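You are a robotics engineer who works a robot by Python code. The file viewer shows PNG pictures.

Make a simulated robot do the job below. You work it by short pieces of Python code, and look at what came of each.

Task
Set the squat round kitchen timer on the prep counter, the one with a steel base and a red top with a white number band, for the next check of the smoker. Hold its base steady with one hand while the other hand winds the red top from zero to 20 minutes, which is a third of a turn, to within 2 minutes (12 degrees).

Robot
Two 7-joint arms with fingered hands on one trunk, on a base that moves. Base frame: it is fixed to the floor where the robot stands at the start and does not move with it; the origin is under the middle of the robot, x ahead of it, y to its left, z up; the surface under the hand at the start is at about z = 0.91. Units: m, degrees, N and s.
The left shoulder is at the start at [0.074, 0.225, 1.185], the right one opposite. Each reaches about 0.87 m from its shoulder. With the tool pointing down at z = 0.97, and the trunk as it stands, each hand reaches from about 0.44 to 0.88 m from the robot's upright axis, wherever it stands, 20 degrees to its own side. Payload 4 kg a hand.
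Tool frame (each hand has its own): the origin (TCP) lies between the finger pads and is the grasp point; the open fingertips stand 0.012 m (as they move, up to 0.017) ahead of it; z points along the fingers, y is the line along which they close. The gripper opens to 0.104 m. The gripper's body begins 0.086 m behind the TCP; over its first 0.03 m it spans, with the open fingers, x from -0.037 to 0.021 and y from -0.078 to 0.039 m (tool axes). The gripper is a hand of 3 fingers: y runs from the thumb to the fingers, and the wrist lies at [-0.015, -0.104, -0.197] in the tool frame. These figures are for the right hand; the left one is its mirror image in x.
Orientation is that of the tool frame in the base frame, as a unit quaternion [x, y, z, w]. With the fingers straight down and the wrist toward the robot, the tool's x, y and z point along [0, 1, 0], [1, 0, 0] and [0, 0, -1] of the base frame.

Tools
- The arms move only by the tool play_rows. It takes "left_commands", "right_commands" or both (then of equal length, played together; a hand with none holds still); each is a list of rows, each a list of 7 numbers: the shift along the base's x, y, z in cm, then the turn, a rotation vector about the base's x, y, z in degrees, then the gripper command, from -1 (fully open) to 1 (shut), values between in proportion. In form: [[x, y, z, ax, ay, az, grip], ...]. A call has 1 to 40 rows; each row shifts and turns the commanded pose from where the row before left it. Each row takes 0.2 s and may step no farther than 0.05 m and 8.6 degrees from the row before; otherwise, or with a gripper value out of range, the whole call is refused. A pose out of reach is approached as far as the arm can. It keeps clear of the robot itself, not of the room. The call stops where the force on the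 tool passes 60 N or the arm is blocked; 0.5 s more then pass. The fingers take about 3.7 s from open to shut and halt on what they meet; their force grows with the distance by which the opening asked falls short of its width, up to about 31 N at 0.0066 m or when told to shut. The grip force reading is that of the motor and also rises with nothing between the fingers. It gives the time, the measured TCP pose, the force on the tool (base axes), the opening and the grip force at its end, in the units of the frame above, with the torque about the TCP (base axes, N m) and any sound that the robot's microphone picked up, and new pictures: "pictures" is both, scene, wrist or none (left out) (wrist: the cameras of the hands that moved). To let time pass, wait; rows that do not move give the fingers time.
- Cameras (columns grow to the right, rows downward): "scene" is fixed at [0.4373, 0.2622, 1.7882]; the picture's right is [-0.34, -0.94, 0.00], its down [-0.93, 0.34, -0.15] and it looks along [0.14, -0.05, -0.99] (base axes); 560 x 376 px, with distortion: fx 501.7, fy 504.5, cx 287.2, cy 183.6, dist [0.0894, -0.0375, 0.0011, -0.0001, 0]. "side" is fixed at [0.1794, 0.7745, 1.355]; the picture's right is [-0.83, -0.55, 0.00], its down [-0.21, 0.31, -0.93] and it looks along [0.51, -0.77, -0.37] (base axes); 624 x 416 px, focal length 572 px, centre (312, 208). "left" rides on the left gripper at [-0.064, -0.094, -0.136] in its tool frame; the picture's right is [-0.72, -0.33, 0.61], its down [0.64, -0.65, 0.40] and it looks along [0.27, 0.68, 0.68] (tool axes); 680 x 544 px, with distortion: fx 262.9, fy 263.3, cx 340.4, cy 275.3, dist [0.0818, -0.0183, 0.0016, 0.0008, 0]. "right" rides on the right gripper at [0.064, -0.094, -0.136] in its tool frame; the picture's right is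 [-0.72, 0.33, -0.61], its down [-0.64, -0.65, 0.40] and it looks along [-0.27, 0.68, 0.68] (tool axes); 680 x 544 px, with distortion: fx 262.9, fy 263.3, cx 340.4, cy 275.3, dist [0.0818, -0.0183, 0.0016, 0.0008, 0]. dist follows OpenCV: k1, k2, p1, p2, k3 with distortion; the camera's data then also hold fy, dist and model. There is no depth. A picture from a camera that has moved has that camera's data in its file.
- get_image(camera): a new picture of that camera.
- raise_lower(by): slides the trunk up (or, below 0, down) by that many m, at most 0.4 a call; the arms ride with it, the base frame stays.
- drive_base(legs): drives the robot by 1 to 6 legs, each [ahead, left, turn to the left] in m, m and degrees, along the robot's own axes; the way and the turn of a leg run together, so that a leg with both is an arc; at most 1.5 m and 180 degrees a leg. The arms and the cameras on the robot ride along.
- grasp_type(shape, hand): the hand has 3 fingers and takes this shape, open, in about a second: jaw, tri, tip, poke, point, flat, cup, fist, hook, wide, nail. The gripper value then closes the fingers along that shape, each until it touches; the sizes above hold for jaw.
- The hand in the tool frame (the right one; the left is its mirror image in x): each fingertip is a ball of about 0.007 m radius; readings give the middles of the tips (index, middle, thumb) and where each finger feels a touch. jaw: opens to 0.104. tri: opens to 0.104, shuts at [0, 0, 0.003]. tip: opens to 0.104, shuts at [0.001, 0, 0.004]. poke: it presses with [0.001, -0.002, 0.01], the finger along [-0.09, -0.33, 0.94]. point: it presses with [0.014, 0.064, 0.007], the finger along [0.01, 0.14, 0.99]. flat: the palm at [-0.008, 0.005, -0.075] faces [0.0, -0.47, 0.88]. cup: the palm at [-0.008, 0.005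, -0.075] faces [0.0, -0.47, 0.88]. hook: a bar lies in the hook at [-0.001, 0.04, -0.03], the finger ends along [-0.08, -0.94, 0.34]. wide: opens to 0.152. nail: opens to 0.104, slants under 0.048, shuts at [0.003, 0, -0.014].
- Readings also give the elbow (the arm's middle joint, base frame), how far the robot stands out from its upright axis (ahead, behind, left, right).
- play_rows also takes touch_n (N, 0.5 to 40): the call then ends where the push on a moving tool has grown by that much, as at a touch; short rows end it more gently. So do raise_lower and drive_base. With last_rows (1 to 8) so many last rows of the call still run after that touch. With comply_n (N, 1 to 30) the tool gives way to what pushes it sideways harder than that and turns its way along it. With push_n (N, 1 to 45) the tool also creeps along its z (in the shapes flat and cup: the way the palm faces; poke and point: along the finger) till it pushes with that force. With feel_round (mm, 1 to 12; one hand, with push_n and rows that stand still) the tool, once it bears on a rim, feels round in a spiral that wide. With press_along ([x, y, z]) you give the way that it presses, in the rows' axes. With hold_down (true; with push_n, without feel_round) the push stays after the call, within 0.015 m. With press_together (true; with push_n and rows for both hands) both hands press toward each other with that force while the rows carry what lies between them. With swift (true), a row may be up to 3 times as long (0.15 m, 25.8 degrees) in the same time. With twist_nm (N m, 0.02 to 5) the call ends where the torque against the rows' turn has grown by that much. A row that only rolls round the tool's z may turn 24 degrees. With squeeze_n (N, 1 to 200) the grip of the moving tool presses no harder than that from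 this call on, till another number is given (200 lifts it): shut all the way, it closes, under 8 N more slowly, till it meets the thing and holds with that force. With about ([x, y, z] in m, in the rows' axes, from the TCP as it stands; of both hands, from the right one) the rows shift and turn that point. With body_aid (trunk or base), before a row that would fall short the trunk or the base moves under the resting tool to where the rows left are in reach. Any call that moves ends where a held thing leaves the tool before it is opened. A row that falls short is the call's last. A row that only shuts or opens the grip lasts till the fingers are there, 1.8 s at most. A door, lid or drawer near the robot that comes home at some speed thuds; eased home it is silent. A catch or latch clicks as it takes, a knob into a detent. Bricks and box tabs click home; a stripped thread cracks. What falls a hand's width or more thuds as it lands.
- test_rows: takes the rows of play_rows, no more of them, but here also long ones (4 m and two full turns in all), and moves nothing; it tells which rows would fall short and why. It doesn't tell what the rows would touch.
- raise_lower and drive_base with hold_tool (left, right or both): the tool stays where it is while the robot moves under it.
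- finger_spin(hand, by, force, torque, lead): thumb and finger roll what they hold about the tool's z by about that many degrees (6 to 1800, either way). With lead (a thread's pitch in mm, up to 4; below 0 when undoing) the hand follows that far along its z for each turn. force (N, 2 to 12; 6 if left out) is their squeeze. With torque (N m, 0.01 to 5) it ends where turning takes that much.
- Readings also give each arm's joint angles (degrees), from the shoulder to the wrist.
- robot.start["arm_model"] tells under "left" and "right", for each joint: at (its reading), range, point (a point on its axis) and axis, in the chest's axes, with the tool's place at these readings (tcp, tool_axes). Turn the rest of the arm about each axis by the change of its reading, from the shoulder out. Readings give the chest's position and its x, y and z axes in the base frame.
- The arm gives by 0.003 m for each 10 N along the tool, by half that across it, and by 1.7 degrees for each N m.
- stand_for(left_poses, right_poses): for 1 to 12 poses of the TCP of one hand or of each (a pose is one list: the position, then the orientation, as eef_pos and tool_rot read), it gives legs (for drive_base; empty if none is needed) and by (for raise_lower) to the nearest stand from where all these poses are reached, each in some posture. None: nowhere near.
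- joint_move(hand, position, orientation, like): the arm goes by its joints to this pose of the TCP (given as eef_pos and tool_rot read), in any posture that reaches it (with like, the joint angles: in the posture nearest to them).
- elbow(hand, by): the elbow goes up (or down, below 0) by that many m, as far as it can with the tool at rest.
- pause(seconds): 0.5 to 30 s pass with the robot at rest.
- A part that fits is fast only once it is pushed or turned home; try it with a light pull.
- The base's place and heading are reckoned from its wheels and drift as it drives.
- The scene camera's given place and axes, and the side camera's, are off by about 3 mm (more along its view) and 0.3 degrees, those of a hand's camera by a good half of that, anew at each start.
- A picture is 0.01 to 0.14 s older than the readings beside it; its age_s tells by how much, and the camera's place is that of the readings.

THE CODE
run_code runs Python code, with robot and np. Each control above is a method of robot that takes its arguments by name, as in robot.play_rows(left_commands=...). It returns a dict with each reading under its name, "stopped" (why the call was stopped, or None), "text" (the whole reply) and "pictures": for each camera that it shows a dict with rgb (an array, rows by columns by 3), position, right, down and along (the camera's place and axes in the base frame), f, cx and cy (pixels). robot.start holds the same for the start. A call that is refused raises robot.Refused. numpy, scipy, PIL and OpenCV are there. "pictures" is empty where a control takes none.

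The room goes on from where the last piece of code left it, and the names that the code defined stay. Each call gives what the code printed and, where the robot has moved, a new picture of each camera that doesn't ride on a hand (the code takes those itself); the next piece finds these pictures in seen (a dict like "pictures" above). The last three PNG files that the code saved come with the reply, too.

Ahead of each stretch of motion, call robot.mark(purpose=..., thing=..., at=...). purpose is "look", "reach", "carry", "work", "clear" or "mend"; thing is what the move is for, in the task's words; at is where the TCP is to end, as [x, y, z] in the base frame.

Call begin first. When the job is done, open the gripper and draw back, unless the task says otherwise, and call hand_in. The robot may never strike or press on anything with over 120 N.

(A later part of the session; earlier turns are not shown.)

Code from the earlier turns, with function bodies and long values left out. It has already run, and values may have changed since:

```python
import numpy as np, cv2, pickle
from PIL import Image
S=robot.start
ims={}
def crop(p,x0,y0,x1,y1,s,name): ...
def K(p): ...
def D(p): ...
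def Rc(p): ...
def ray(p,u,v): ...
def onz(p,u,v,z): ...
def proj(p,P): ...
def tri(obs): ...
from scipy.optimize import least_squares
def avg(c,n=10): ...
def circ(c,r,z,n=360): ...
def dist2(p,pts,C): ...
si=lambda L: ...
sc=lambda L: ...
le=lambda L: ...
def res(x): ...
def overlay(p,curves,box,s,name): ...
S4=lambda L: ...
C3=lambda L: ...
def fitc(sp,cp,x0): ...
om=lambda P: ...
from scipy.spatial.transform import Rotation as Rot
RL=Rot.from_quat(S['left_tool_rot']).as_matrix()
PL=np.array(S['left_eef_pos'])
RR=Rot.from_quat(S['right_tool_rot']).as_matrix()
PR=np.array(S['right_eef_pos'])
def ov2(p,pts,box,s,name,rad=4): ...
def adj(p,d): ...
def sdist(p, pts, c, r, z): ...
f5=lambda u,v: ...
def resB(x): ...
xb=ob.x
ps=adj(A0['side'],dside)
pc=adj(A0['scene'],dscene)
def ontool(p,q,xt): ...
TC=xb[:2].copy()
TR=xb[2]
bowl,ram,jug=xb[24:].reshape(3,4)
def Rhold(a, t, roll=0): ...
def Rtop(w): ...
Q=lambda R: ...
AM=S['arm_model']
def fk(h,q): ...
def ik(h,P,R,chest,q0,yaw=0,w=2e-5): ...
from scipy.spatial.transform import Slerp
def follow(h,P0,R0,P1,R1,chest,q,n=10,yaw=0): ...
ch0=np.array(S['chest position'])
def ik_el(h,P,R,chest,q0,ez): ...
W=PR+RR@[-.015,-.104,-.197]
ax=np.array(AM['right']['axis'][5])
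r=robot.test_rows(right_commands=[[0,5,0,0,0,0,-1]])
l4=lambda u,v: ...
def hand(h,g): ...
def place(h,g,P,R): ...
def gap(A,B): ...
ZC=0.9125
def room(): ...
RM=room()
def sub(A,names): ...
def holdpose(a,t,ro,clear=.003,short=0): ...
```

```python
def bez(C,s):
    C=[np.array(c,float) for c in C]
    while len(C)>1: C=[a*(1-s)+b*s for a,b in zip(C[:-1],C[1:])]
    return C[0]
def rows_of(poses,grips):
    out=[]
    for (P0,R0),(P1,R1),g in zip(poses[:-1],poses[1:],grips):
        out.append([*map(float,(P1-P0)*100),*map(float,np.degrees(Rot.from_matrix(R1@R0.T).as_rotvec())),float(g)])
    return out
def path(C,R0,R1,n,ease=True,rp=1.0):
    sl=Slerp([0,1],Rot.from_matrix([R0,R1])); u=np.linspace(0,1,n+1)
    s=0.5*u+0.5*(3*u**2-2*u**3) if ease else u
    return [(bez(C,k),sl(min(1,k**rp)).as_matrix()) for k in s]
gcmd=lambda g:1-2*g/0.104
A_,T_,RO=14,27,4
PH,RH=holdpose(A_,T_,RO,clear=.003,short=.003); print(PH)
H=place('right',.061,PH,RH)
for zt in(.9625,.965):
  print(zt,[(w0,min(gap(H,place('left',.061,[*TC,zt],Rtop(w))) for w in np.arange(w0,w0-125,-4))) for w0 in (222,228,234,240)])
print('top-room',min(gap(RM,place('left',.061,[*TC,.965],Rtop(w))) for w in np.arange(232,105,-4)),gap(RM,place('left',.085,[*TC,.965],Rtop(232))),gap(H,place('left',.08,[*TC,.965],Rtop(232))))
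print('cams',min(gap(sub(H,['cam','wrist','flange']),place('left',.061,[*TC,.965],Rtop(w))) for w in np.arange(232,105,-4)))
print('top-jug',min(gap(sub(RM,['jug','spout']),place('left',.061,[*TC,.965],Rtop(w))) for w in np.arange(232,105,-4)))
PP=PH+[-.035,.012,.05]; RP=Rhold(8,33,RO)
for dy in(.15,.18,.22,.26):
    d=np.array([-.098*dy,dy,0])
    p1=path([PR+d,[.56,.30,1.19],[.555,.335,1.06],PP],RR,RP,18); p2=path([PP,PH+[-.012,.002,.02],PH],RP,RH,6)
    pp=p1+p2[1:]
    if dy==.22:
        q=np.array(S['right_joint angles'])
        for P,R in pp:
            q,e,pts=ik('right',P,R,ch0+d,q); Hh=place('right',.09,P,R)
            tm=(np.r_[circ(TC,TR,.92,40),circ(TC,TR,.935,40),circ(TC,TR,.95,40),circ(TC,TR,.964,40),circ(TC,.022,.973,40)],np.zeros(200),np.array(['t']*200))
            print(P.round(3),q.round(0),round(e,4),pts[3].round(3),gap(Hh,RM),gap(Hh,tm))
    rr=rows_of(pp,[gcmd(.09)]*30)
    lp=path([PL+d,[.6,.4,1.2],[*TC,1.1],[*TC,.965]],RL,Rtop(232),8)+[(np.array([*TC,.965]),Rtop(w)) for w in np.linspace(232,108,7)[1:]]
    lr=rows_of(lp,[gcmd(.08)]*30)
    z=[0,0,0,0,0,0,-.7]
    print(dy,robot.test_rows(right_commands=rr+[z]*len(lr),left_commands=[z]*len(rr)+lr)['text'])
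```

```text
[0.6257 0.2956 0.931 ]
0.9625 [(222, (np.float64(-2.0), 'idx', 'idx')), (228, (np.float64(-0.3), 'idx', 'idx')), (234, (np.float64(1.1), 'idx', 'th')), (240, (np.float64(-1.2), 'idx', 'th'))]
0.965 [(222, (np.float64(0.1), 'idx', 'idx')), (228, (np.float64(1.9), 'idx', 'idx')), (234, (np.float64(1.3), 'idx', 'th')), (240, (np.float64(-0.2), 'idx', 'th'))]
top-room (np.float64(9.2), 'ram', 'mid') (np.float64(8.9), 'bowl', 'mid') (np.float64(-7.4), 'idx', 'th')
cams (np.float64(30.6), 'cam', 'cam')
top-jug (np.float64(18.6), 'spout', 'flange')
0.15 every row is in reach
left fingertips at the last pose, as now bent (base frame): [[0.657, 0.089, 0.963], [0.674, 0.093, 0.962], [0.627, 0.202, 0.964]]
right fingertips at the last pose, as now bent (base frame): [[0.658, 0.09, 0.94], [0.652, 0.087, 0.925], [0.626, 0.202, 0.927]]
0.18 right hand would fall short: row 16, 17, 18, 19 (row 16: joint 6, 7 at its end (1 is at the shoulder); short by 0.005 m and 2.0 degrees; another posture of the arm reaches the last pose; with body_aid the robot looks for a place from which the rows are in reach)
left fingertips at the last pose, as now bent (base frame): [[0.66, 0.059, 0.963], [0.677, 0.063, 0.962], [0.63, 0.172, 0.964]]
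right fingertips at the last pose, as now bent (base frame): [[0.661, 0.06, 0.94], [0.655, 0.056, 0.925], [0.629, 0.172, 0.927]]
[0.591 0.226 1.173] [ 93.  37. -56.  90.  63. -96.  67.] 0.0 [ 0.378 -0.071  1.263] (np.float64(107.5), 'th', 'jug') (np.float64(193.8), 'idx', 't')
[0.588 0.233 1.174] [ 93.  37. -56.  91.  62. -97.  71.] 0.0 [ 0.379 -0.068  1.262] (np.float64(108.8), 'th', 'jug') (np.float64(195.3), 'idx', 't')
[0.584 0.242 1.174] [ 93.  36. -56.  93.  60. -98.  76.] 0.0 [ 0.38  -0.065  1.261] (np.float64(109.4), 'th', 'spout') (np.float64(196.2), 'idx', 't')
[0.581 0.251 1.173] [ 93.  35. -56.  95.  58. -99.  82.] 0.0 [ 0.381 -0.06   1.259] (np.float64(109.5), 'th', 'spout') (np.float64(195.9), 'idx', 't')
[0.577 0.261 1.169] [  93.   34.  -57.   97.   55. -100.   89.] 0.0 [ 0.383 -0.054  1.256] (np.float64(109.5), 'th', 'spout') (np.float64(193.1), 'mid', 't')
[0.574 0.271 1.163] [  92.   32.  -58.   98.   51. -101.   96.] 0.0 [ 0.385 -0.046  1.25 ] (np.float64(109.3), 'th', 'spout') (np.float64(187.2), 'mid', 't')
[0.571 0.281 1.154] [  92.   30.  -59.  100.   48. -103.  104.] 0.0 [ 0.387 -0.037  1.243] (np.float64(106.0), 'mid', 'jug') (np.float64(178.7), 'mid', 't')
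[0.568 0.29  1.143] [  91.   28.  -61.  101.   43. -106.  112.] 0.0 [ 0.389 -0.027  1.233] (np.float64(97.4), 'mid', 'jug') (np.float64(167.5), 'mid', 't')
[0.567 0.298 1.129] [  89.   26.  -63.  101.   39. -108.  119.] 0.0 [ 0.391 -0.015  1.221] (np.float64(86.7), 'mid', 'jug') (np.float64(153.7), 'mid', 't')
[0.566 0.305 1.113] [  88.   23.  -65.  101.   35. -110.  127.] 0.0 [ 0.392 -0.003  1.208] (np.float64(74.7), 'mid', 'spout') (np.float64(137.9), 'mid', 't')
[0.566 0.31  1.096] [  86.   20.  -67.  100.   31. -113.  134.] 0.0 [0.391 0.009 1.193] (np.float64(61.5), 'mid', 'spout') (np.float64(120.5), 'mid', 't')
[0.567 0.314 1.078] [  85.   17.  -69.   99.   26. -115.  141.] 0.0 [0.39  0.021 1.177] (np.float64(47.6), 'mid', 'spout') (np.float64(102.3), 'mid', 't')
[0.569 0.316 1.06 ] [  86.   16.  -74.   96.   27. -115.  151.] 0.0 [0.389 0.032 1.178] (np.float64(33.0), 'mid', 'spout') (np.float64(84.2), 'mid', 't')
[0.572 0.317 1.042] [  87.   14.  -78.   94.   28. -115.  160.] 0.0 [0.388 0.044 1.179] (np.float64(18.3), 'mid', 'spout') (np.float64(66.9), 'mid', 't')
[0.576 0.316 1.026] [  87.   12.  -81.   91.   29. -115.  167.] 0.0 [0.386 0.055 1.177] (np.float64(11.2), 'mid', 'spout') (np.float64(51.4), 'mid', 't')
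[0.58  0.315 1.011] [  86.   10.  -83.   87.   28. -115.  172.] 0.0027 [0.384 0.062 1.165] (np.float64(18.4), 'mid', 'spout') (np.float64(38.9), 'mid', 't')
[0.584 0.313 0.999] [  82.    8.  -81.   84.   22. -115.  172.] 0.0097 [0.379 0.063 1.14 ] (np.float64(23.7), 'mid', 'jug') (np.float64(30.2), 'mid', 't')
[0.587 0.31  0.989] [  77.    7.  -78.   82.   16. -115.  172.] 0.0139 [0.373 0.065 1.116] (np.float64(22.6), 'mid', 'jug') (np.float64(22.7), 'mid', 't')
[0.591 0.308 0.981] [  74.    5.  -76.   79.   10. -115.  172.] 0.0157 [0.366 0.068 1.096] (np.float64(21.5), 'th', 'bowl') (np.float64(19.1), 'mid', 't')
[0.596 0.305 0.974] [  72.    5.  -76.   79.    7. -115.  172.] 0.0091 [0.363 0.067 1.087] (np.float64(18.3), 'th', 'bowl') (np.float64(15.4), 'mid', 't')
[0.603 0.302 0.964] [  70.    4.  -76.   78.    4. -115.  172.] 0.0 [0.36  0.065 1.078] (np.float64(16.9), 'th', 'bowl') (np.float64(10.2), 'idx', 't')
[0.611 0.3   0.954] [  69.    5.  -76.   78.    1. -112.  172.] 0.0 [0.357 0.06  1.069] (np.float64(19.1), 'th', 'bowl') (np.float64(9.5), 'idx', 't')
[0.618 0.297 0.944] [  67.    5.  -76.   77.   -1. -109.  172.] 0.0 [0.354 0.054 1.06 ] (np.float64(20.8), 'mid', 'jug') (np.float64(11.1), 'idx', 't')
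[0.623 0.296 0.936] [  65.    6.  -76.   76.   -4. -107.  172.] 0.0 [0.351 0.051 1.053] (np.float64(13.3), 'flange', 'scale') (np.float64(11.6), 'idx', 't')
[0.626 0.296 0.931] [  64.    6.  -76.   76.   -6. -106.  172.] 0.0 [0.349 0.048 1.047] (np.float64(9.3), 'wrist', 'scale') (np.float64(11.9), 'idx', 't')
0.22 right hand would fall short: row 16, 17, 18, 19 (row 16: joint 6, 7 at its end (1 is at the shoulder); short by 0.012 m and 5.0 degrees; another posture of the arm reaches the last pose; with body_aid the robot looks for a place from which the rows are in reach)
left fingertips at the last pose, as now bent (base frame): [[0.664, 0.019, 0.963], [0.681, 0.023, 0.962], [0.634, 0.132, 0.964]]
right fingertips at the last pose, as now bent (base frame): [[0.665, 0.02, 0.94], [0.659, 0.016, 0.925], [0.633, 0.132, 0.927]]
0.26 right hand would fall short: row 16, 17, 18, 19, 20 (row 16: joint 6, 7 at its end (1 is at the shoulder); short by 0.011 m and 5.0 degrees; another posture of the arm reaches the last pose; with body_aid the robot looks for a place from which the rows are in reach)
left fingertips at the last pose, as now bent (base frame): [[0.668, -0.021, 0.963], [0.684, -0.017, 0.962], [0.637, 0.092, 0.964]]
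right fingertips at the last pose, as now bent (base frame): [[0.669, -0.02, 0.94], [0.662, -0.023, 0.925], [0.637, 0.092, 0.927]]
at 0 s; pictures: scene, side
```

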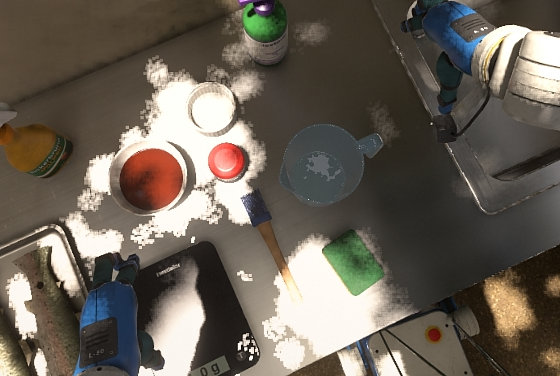

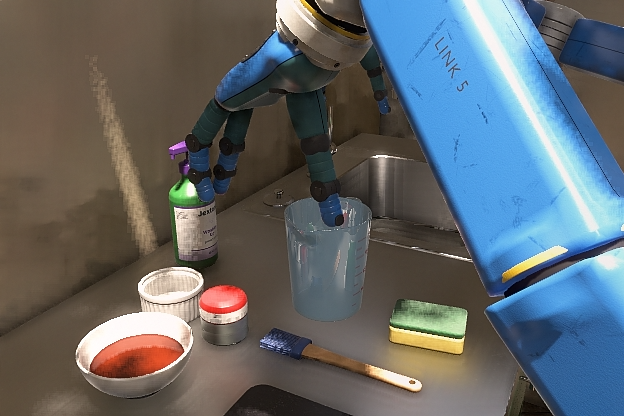

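```python
hand_jaw=hand
SHAPE={'right':'tip','left':'jaw'}
MIDC=[([.011,-.02,-.06],.007),([.011,-.018,-.043],.008),([.011,.006,-.033],.009),([.012,.03,-.08],.01)]
def hand(h,g):
    P,r,n=hand_jaw('left',g)
    if SHAPE[h]=='tip':
        m=np.where(n=='mid')[0]; k=0
        for (a,ra),(b,rb) in zip(MIDC[:-1],MIDC[1:]):
            for u in np.linspace(0,1,6): P[m[k]]=np.array(a)*(1-u)+np.array(b)*u; k+=1
        m=n=='idx'; P[m,0]+=0.0055*(P[m,2]+.078)/.082
    if h=='right': P[:,0]*=-1
    return P,r,n
F=lambda g:(float(g[0]),)+g[1:]
for a,t,ro in[(18,25,0),(18,27,0),(18,27,2),(18,29,2),(18,31,2)]:
    PH,RH=holdpose(a,t,ro,clear=.004,short=.003); H=place('right',.061,PH,RH)
    print(a,t,ro,PH,F(gap(place('right',.08,PH,RH),RM)),F(gap(sub(H,['wrist','flange']),RM)),F(gap(H,sub(RM,['jug','spout']))))
    for w0 in (210,218,226):
        print('    ',w0,F(min(gap(H,place('left',.061,[*TC,.963],Rtop(w))) for w in np.arange(w0,w0-125,-4))),F(gap(H,place('left',.075,[*TC,.963],Rtop(w0)))),F(gap(H,place('left',.075,[*TC,.963],Rtop(w0-123)))))
for dx,dy,dz in [(-.015,.12,0),(-.015,.15,0),(-.04,.15,0),(-.04,.18,0),(-.04,.15,-.05),(-.02,.18,.04)]:
    ch=ch0+[dx,dy,dz]
    for (P,R) in [holdpose(18,28,1,.004,.003),(PH+[-.035,.012,.05],Rhold(14,33,1))]:
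        print(dx,dy,dz,[ik_el('right',P,R,ch,np.array([62,7,-73,77,-8,-106,171.]),ez)[0].round(0).astype(int).tolist() for ez in (1.04,1.07,1.1)])
    print('    L',[ik_el('left',np.array([*TC,.963]),Rtop(w),ch,np.array([70,29,-56,80,38,-100,109. if w>200 else -20]),1.18)[0].round(0).astype(int).tolist() for w in (218,95)])
```

```text
18 25 0 [0.6446 0.286  0.9251] (9.1, 'palm', 'jug') (9.2, 'flange', 'brush') (9.1, 'palm', 'jug')
     210 (-9.3, 'th', 'th') (6.8, 'palm', 'th') (2.2, 'idx', 'idx')
     218 (-9.3, 'th', 'th') (6.2, 'palm', 'th') (3.6, 'idx', 'idx')
     226 (-9.3, 'th', 'th') (6.9, 'palm', 'th') (6.5, 'idx', 'idx')
18 27 0 [0.6445 0.286  0.9251] (9.4, 'palm', 'jug') (14.4, 'flange', 'brush') (9.4, 'palm', 'jug')
     210 (-11.0, 'th', 'th') (5.7, 'palm', 'th') (1.1, 'idx', 'idx')
     218 (-11.0, 'th', 'th') (5.2, 'palm', 'th') (2.5, 'idx', 'idx')
     226 (-11.0, 'th', 'th') (6.1, 'palm', 'th') (5.6, 'idx', 'idx')
18 27 2 [0.6445 0.2859 0.9265] (10.2, 'palm', 'jug') (14.1, 'flange', 'brush') (10.2, 'palm', 'jug')
     210 (-10.6, 'th', 'th') (5.2, 'palm', 'th') (0.0, 'idx', 'idx')
     218 (-10.6, 'th', 'th') (4.9, 'palm', 'th') (0.8, 'idx', 'idx')
     226 (-10.6, 'th', 'th') (5.2, 'mid', 'th') (3.5, 'idx', 'idx')
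18 29 2 [0.6444 0.2858 0.9265] (10.7, 'palm', 'jug') (19.2, 'flange', 'brush') (10.7, 'palm', 'jug')
     210 (-12.2, 'th', 'th') (4.0, 'palm', 'th') (-0.9, 'idx', 'idx')
     218 (-12.2, 'th', 'th') (3.8, 'palm', 'th') (-0.1, 'idx', 'idx')
     226 (-12.2, 'th', 'th') (3.4, 'mid', 'th') (2.6, 'idx', 'idx')
18 31 2 [0.6443 0.2858 0.9266] (11.6, 'palm', 'jug') (23.6, 'flange', 'brush') (11.6, 'palm', 'jug')
     210 (-13.3, 'th', 'th') (2.7, 'palm', 'th') (-1.9, 'idx', 'idx')
     218 (-13.3, 'th', 'th') (2.7, 'palm', 'th') (-1.0, 'idx', 'idx')
     226 (-13.3, 'th', 'th') (1.7, 'mid', 'th') (1.8, 'idx', 'idx')
-0.015 0.12 0 [[63, -11, -66, 54, -15, -94, 167], [71, -9, -77, 54, 0, -95, 174], [78, -8, -87, 54, 14, -94, 181]]
-0.015 0.12 0 [[62, -17, -54, 59, -23, -105, 155], [70, -12, -64, 59, -6, -107, 163], [77, -10, -73, 60, 8, -107, 170]]
    L [[74, 50, -70, 96, 50, -92, 98], [72, 54, -68, 67, 121, -68, -65]]
-0.015 0.15 0 [[63, -4, -70, 63, -10, -97, 168], [70, -2, -79, 64, 2, -97, 175], [77, -1, -88, 64, 13, -96, 182]]
-0.015 0.15 0 [[63, -9, -60, 68, -15, -109, 157], [70, -5, -68, 69, -2, -110, 165], [76, -3, -75, 69, 10, -109, 172]]
    L [[76, 46, -72, 94, 50, -94, 100], [73, 52, -69, 68, 120, -66, -62]]
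-0.04 0.15 0 [[63, -6, -66, 56, -13, -91, 166], [70, -4, -76, 57, 0, -92, 173], [77, -3, -87, 57, 13, -92, 180]]
-0.04 0.15 0 [[62, -11, -54, 62, -19, -103, 154], [70, -7, -64, 63, -5, -105, 162], [76, -4, -73, 63, 8, -105, 169]]
    L [[77, 44, -72, 87, 50, -91, 97], [75, 47, -70, 59, 122, -69, -66]]
-0.04 0.18 0 [[63, 1, -69, 65, -10, -94, 167], [69, 3, -78, 65, 1, -94, 174], [76, 3, -87, 65, 12, -94, 181]]
-0.04 0.18 0 [[62, -4, -59, 71, -13, -106, 156], [69, 0, -67, 71, -1, -107, 164], [75, 2, -74, 71, 10, -107, 170]]
    L [[78, 40, -73, 85, 50, -92, 98], [77, 44, -70, 59, 121, -67, -63]]
-0.04 0.15 -0.05 [[73, -1, -73, 63, 2, -97, 169], [80, 1, -81, 63, 13, -96, 176], [86, 1, -90, 63, 24, -94, 182]]
-0.04 0.15 -0.05 [[73, -6, -60, 66, -4, -109, 158], [79, -3, -68, 67, 9, -109, 165], [85, -1, -76, 67, 20, -107, 172]]
    L [[86, 47, -77, 88, 59, -90, 97], [85, 50, -81, 59, 133, -68, -67]]
-0.02 0.18 0.04 [[54, -3, -65, 64, -21, -92, 165], [61, 0, -75, 64, -8, -94, 173], [68, 1, -84, 64, 3, -94, 180]]
-0.02 0.18 0.04 [[53, -7, -57, 71, -24, -104, 154], [61, -3, -66, 71, -10, -107, 162], [67, 0, -74, 72, 1, -107, 170]]
    L [[71, 39, -69, 89, 43, -94, 100], [68, 44, -62, 65, 111, -66, -60]]
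at 0 s; pictures: none, as the robot has not moved
```

```python
def holdpose(a,t,ro,clear=.003,short=0):
    R=Rhold(a,t,ro); p,r,n=place('right',.061,[0,0,0],R)
    tips=np.array([p[n==k][0] for k in('idx','mid','th')]); mid=(tips[0]+tips[2])/2 if SHAPE['right']=='tip' else (tips[0]+tips[1])/4+tips[2]/2
    z=ZC+clear-np.min(p[:,2]-r)
    return np.r_[TC-mid[:2]-short*np.array([np.cos(np.radians(a)),np.sin(np.radians(a))]),z],R
def timer(): return (np.concatenate([circ(TC,TR,z,60) for z in np.arange(.915,.966,.005)]+[circ(TC,.027,.97,60),circ(TC,.02,.974,60)]),np.zeros(780),np.array(['t']*780))
for a,t,ro in[(15,25,0),(15,27,0),(15,27,2),(15,29,0),(15,31,0)]:
    PH,RH=holdpose(a,t,ro,clear=.004,short=.003); H=place('right',.061,PH,RH)
    print(a,t,ro,PH,F(gap(place('right',.08,PH,RH),RM)),F(gap(sub(H,['wrist','flange']),RM)),F(gap(H,sub(RM,['jug','spout']))),F(gap(sub(H,['mid']),timer())))
    for w0 in (210,218,226):
        print('    ',w0,F(min(gap(H,place('left',.061,[*TC,.963],Rtop(w))) for w in np.arange(w0,w0-125,-4))),F(gap(H,place('left',.075,[*TC,.963],Rtop(w0)))),F(gap(H,place('left',.075,[*TC,.963],Rtop(w0-123)))))
PH,RH=holdpose(15,27,0,clear=.004,short=.003); PP=PH+[-.035,.008,.05]; RP=Rhold(12,32,0)
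for d in ([-.035,.15,0],[-.025,.16,0],[-.045,.14,0],[-.045,.16,0],[-.025,.14,0]):
    d=np.array(d)
    p1=path([PR+d,[.55,.30,1.19],[.545,.335,1.06],PP],RR,RP,18); p2=path([PP,PH+[-.015,.0,.015],PH],RP,RH,6)
    pp=p1+p2[1:]
    rr=rows_of(pp,[gcmd(.09)]*30)
    lp=path([PL+d,[.6,.4,1.2],[*TC,1.1],[*TC,.963]],RL,Rtop(218),8)+[(np.array([*TC,.963]),Rtop(w)) for w in np.linspace(218,92,7)[1:]]
    lr=rows_of(lp,[gcmd(.08)]*30)
    print(d,F(min(gap(place('right',.09,P,R),RM) for P,R in pp)),robot.test_rows(right_commands=rr+[z]*len(lr),left_commands=[z]*len(rr)+lr)['text'].split('\n')[0])
```

```text
15 25 0 [0.6251 0.2952 0.9251] (3.3, 'mid', 'brush') (7.0, 'wrist', 'scale') (20.6, 'palm', 'jug') (1.5, 'mid', 't')
     210 (4.4, 'th', 'th') (9.1, 'idx', 'th') (5.2, 'idx', 'idx')
     218 (4.4, 'th', 'th') (5.4, 'idx', 'th') (8.2, 'idx', 'idx')
     226 (4.4, 'th', 'th') (2.6, 'idx', 'th') (11.5, 'idx', 'idx')
15 27 0 [0.6252 0.2952 0.9251] (4.9, 'mid', 'brush') (11.6, 'wrist', 'scale') (20.4, 'palm', 'jug') (1.3, 'mid', 't')
     210 (3.1, 'th', 'th') (8.3, 'idx', 'th') (4.1, 'idx', 'idx')
     218 (3.1, 'th', 'th') (4.5, 'idx', 'th') (7.2, 'idx', 'idx')
     226 (3.1, 'th', 'th') (1.4, 'idx', 'th') (10.6, 'idx', 'idx')
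15 27 2 [0.6252 0.2952 0.9265] (5.5, 'mid', 'brush') (9.6, 'wrist', 'scale') (21.6, 'palm', 'jug') (1.4, 'mid', 't')
     210 (3.4, 'th', 'th') (7.1, 'idx', 'th') (1.8, 'idx', 'idx')
     218 (3.4, 'th', 'th') (3.0, 'idx', 'th') (5.0, 'idx', 'idx')
     226 (3.4, 'th', 'th') (0.0, 'idx', 'th') (8.5, 'idx', 'idx')
15 29 0 [0.6252 0.2952 0.9252] (6.5, 'mid', 'brush') (15.2, 'flange', 'scale') (20.5, 'palm', 'jug') (1.1, 'mid', 't')
     210 (1.9, 'th', 'th') (7.5, 'idx', 'th') (2.9, 'idx', 'idx')
     218 (1.9, 'th', 'th') (3.7, 'idx', 'th') (6.1, 'idx', 'idx')
     226 (1.9, 'th', 'th') (0.3, 'idx', 'th') (9.8, 'idx', 'idx')
15 31 0 [0.6252 0.2952 0.9253] (8.2, 'mid', 'brush') (18.2, 'flange', 'scale') (20.9, 'palm', 'jug') (1.0, 'mid', 't')
     210 (0.7, 'th', 'th') (5.8, 'mid', 'th') (1.7, 'idx', 'idx')
     218 (0.7, 'th', 'th') (3.1, 'idx', 'th') (5.1, 'idx', 'idx')
     226 (0.7, 'th', 'th') (-0.6, 'idx', 'th') (9.0, 'idx', 'idx')
[-0.035  0.15   0.   ] (4.9, 'mid', 'brush') every row is in reach
[-0.025  0.16   0.   ] (4.9, 'mid', 'brush') every row is in reach
[-0.045  0.14   0.   ] (4.9, 'mid', 'brush') every row is in reach
[-0.045  0.16   0.   ] (4.9, 'mid', 'brush') every row is in reach
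[-0.025  0.14   0.   ] (4.9, 'mid', 'brush') every row is in reach
at 0 s; pictures: scene, side
```

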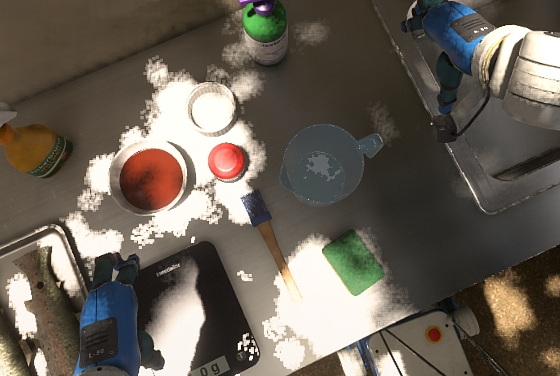

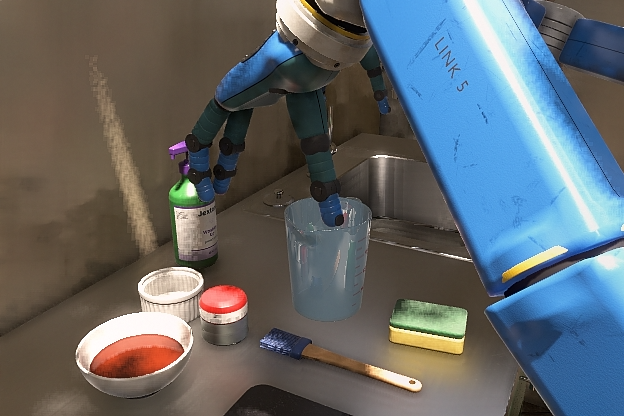

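```python
def show(r,keys=None):
    for k,v in r.items():
        if k in('text','pictures'): continue
        if keys is None or any(s in k for s in keys): print(k,v)
robot.mark(purpose='reach',thing='kitchen timer',at=[float(PR[0]-.028),float(PR[1]+.15),float(PR[2])])
r=robot.drive_base(legs=[[-.028,.15,0]]); print(r['text']); last=r
A1={c:avg(c,4) for c in ['scene','side','left','right']}
Image.fromarray(A1['left']['rgb']).resize((1360,1088),Image.BICUBIC).save('left.png')
Image.fromarray(A1['right']['rgb']).resize((1360,1088),Image.BICUBIC).save('right.png')
```

```text
clock: 2.0
left_eef_pos: [0.4137, 0.5836, 1.187]
left_tool_rot: [0.706, 0.709, -0.002, 0.002]
left_wrist_force: [0.9, 0.0, 0.7]
left_moment: [0.02, 0.0, -0.03]
left_finger_gap: 0.1034
left_finger_force: 0.0
left_shape: jaw
left_fingertips: [[-0.0065, 0.058, 0.0036], [0.0105, 0.059, 0.0043], [0.0004, -0.0583, 0.0024]]
left_joint angles: [11.8, 82.4, 32.4, 114.1, 84.6, -99.3, 22.8]
left_elbow: [0.0919, 0.6884, 1.1654]
right_eef_pos: [0.5826, 0.1576, 1.1728]
right_tool_rot: [0.706, 0.708, -0.002, 0.001]
right_wrist_force: [-0.5, -0.6, 0.1]
right_moment: [0.02, 0.03, -0.01]
right_finger_gap: 0.1034
right_finger_force: 0.0
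right_shape: jaw
right_fingertips: [[0.0058, 0.0584, 0.0031], [-0.0113, 0.0586, 0.0038], [-0.0005, -0.0585, 0.0022]]
right_joint angles: [93.1, 37.6, -55.5, 90.7, 63.6, -96.5, 66.8]
right_elbow: [0.3716, -0.1472, 1.2638]
trunk travel left (down, up): [-0.599, 0.341]
robot x, y, heading: [-0.0297, 0.144, -0.1]
stands out: [0.688, 0.329, 0.615, 0.359]
chest position: [-0.0251, 0.1518, 1.1845]
chest axes: [[1.0, 0.0022, -0.0025], [-0.0022, 1.0, -0.0034], [0.0025, 0.0034, 1.0]]
at 2 s; pictures: scene, side, left.png, right.png
```

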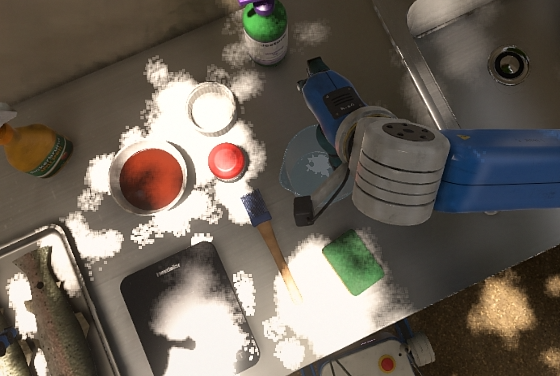

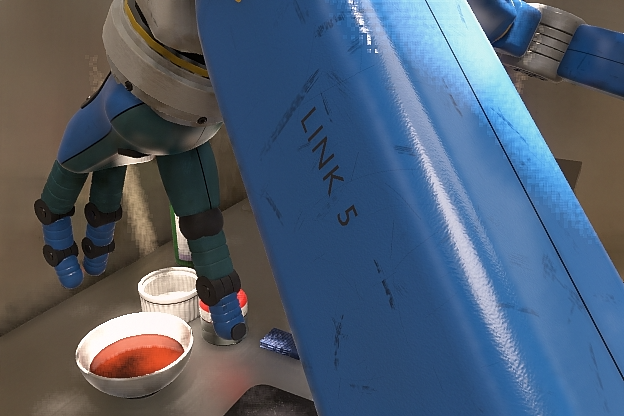

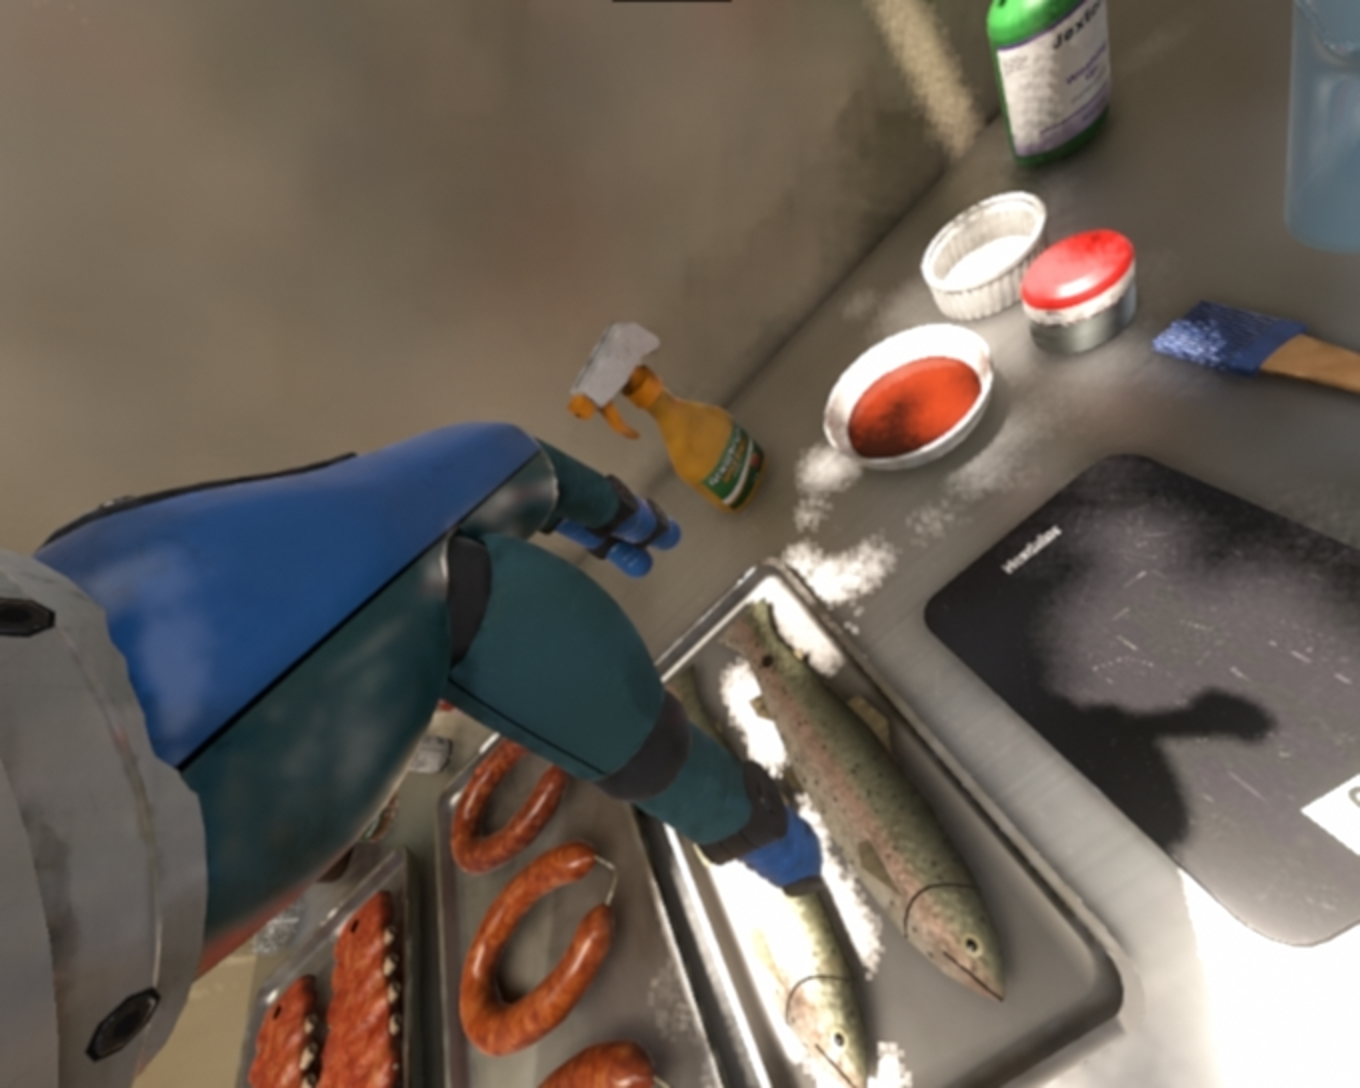

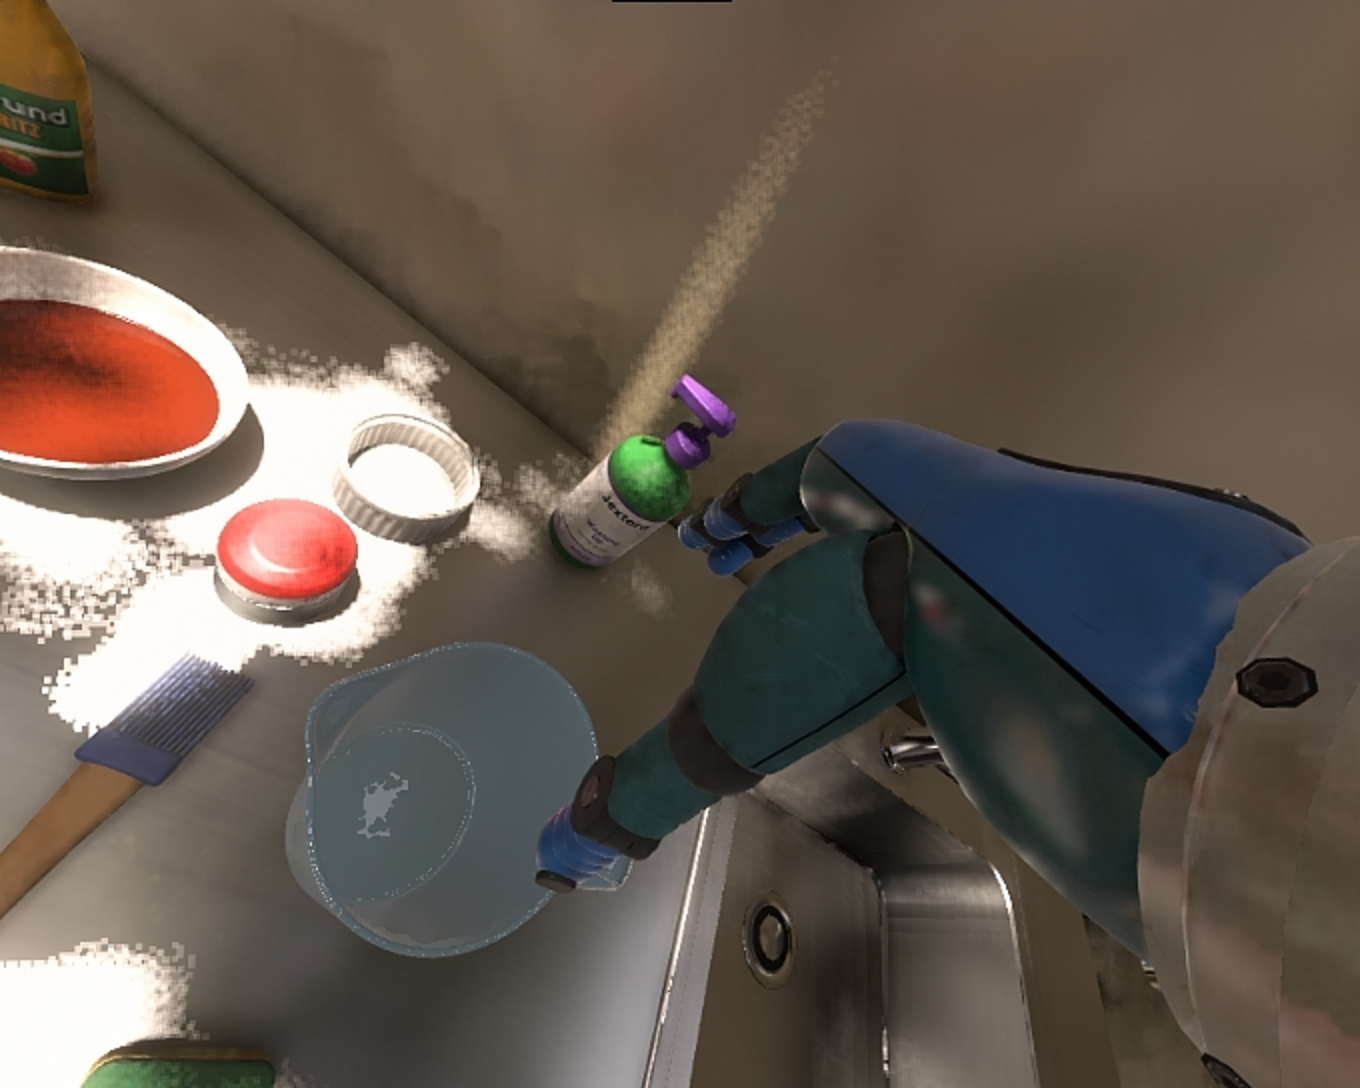

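```python
robot.mark(purpose='reach',thing="timer's steel base",at=[float(v) for v in PH])
r=robot.grasp_type(shape='tip',hand='right'); last=r; show(r,['right','stop','chest'])
A2={c:avg(c,4) for c in ['scene','left','right']}
cs=[circ(TC,TR,z,60) for z in xb[3:6]]+[circ(c,c[2],c[3],90) for c in (bowl,ram,jug)]
overlay(A2['right'],cs,(40,190,460,490),4,'a.png')
overlay(A2['left'],cs,(440,70,640,220),7,'b.png')
crop(A2['scene'],260,30,420,200,6,'c.png')
```

```text
stopped None
right_eef_pos [0.5817, 0.1549, 1.1729]
right_tool_rot [0.706, 0.708, -0.002, 0.001]
right_wrist_force [0.5, -1.4, -0.8]
right_moment [-0.03, 0.0, -0.02]
right_finger_gap 0.1033
right_finger_force 0.0
right_shape tip
right_fingertips [[0.0, 0.0582, 0.0035], [-0.0089, -0.0041, -0.0467], [-0.0005, -0.0585, 0.0022]]
right_joint angles [93.1, 37.6, -55.5, 90.7, 63.6, -96.5, 66.9]
right_elbow [0.3707, -0.1457, 1.2646]
chest position [-0.0257, 0.1483, 1.1828]
chest axes [[1.0, 0.0021, -0.0023], [-0.0021, 1.0, -0.0016], [0.0023, 0.0016, 1.0]]
at 3 s; pictures: scene, side, a.png, b.png, c.png
```

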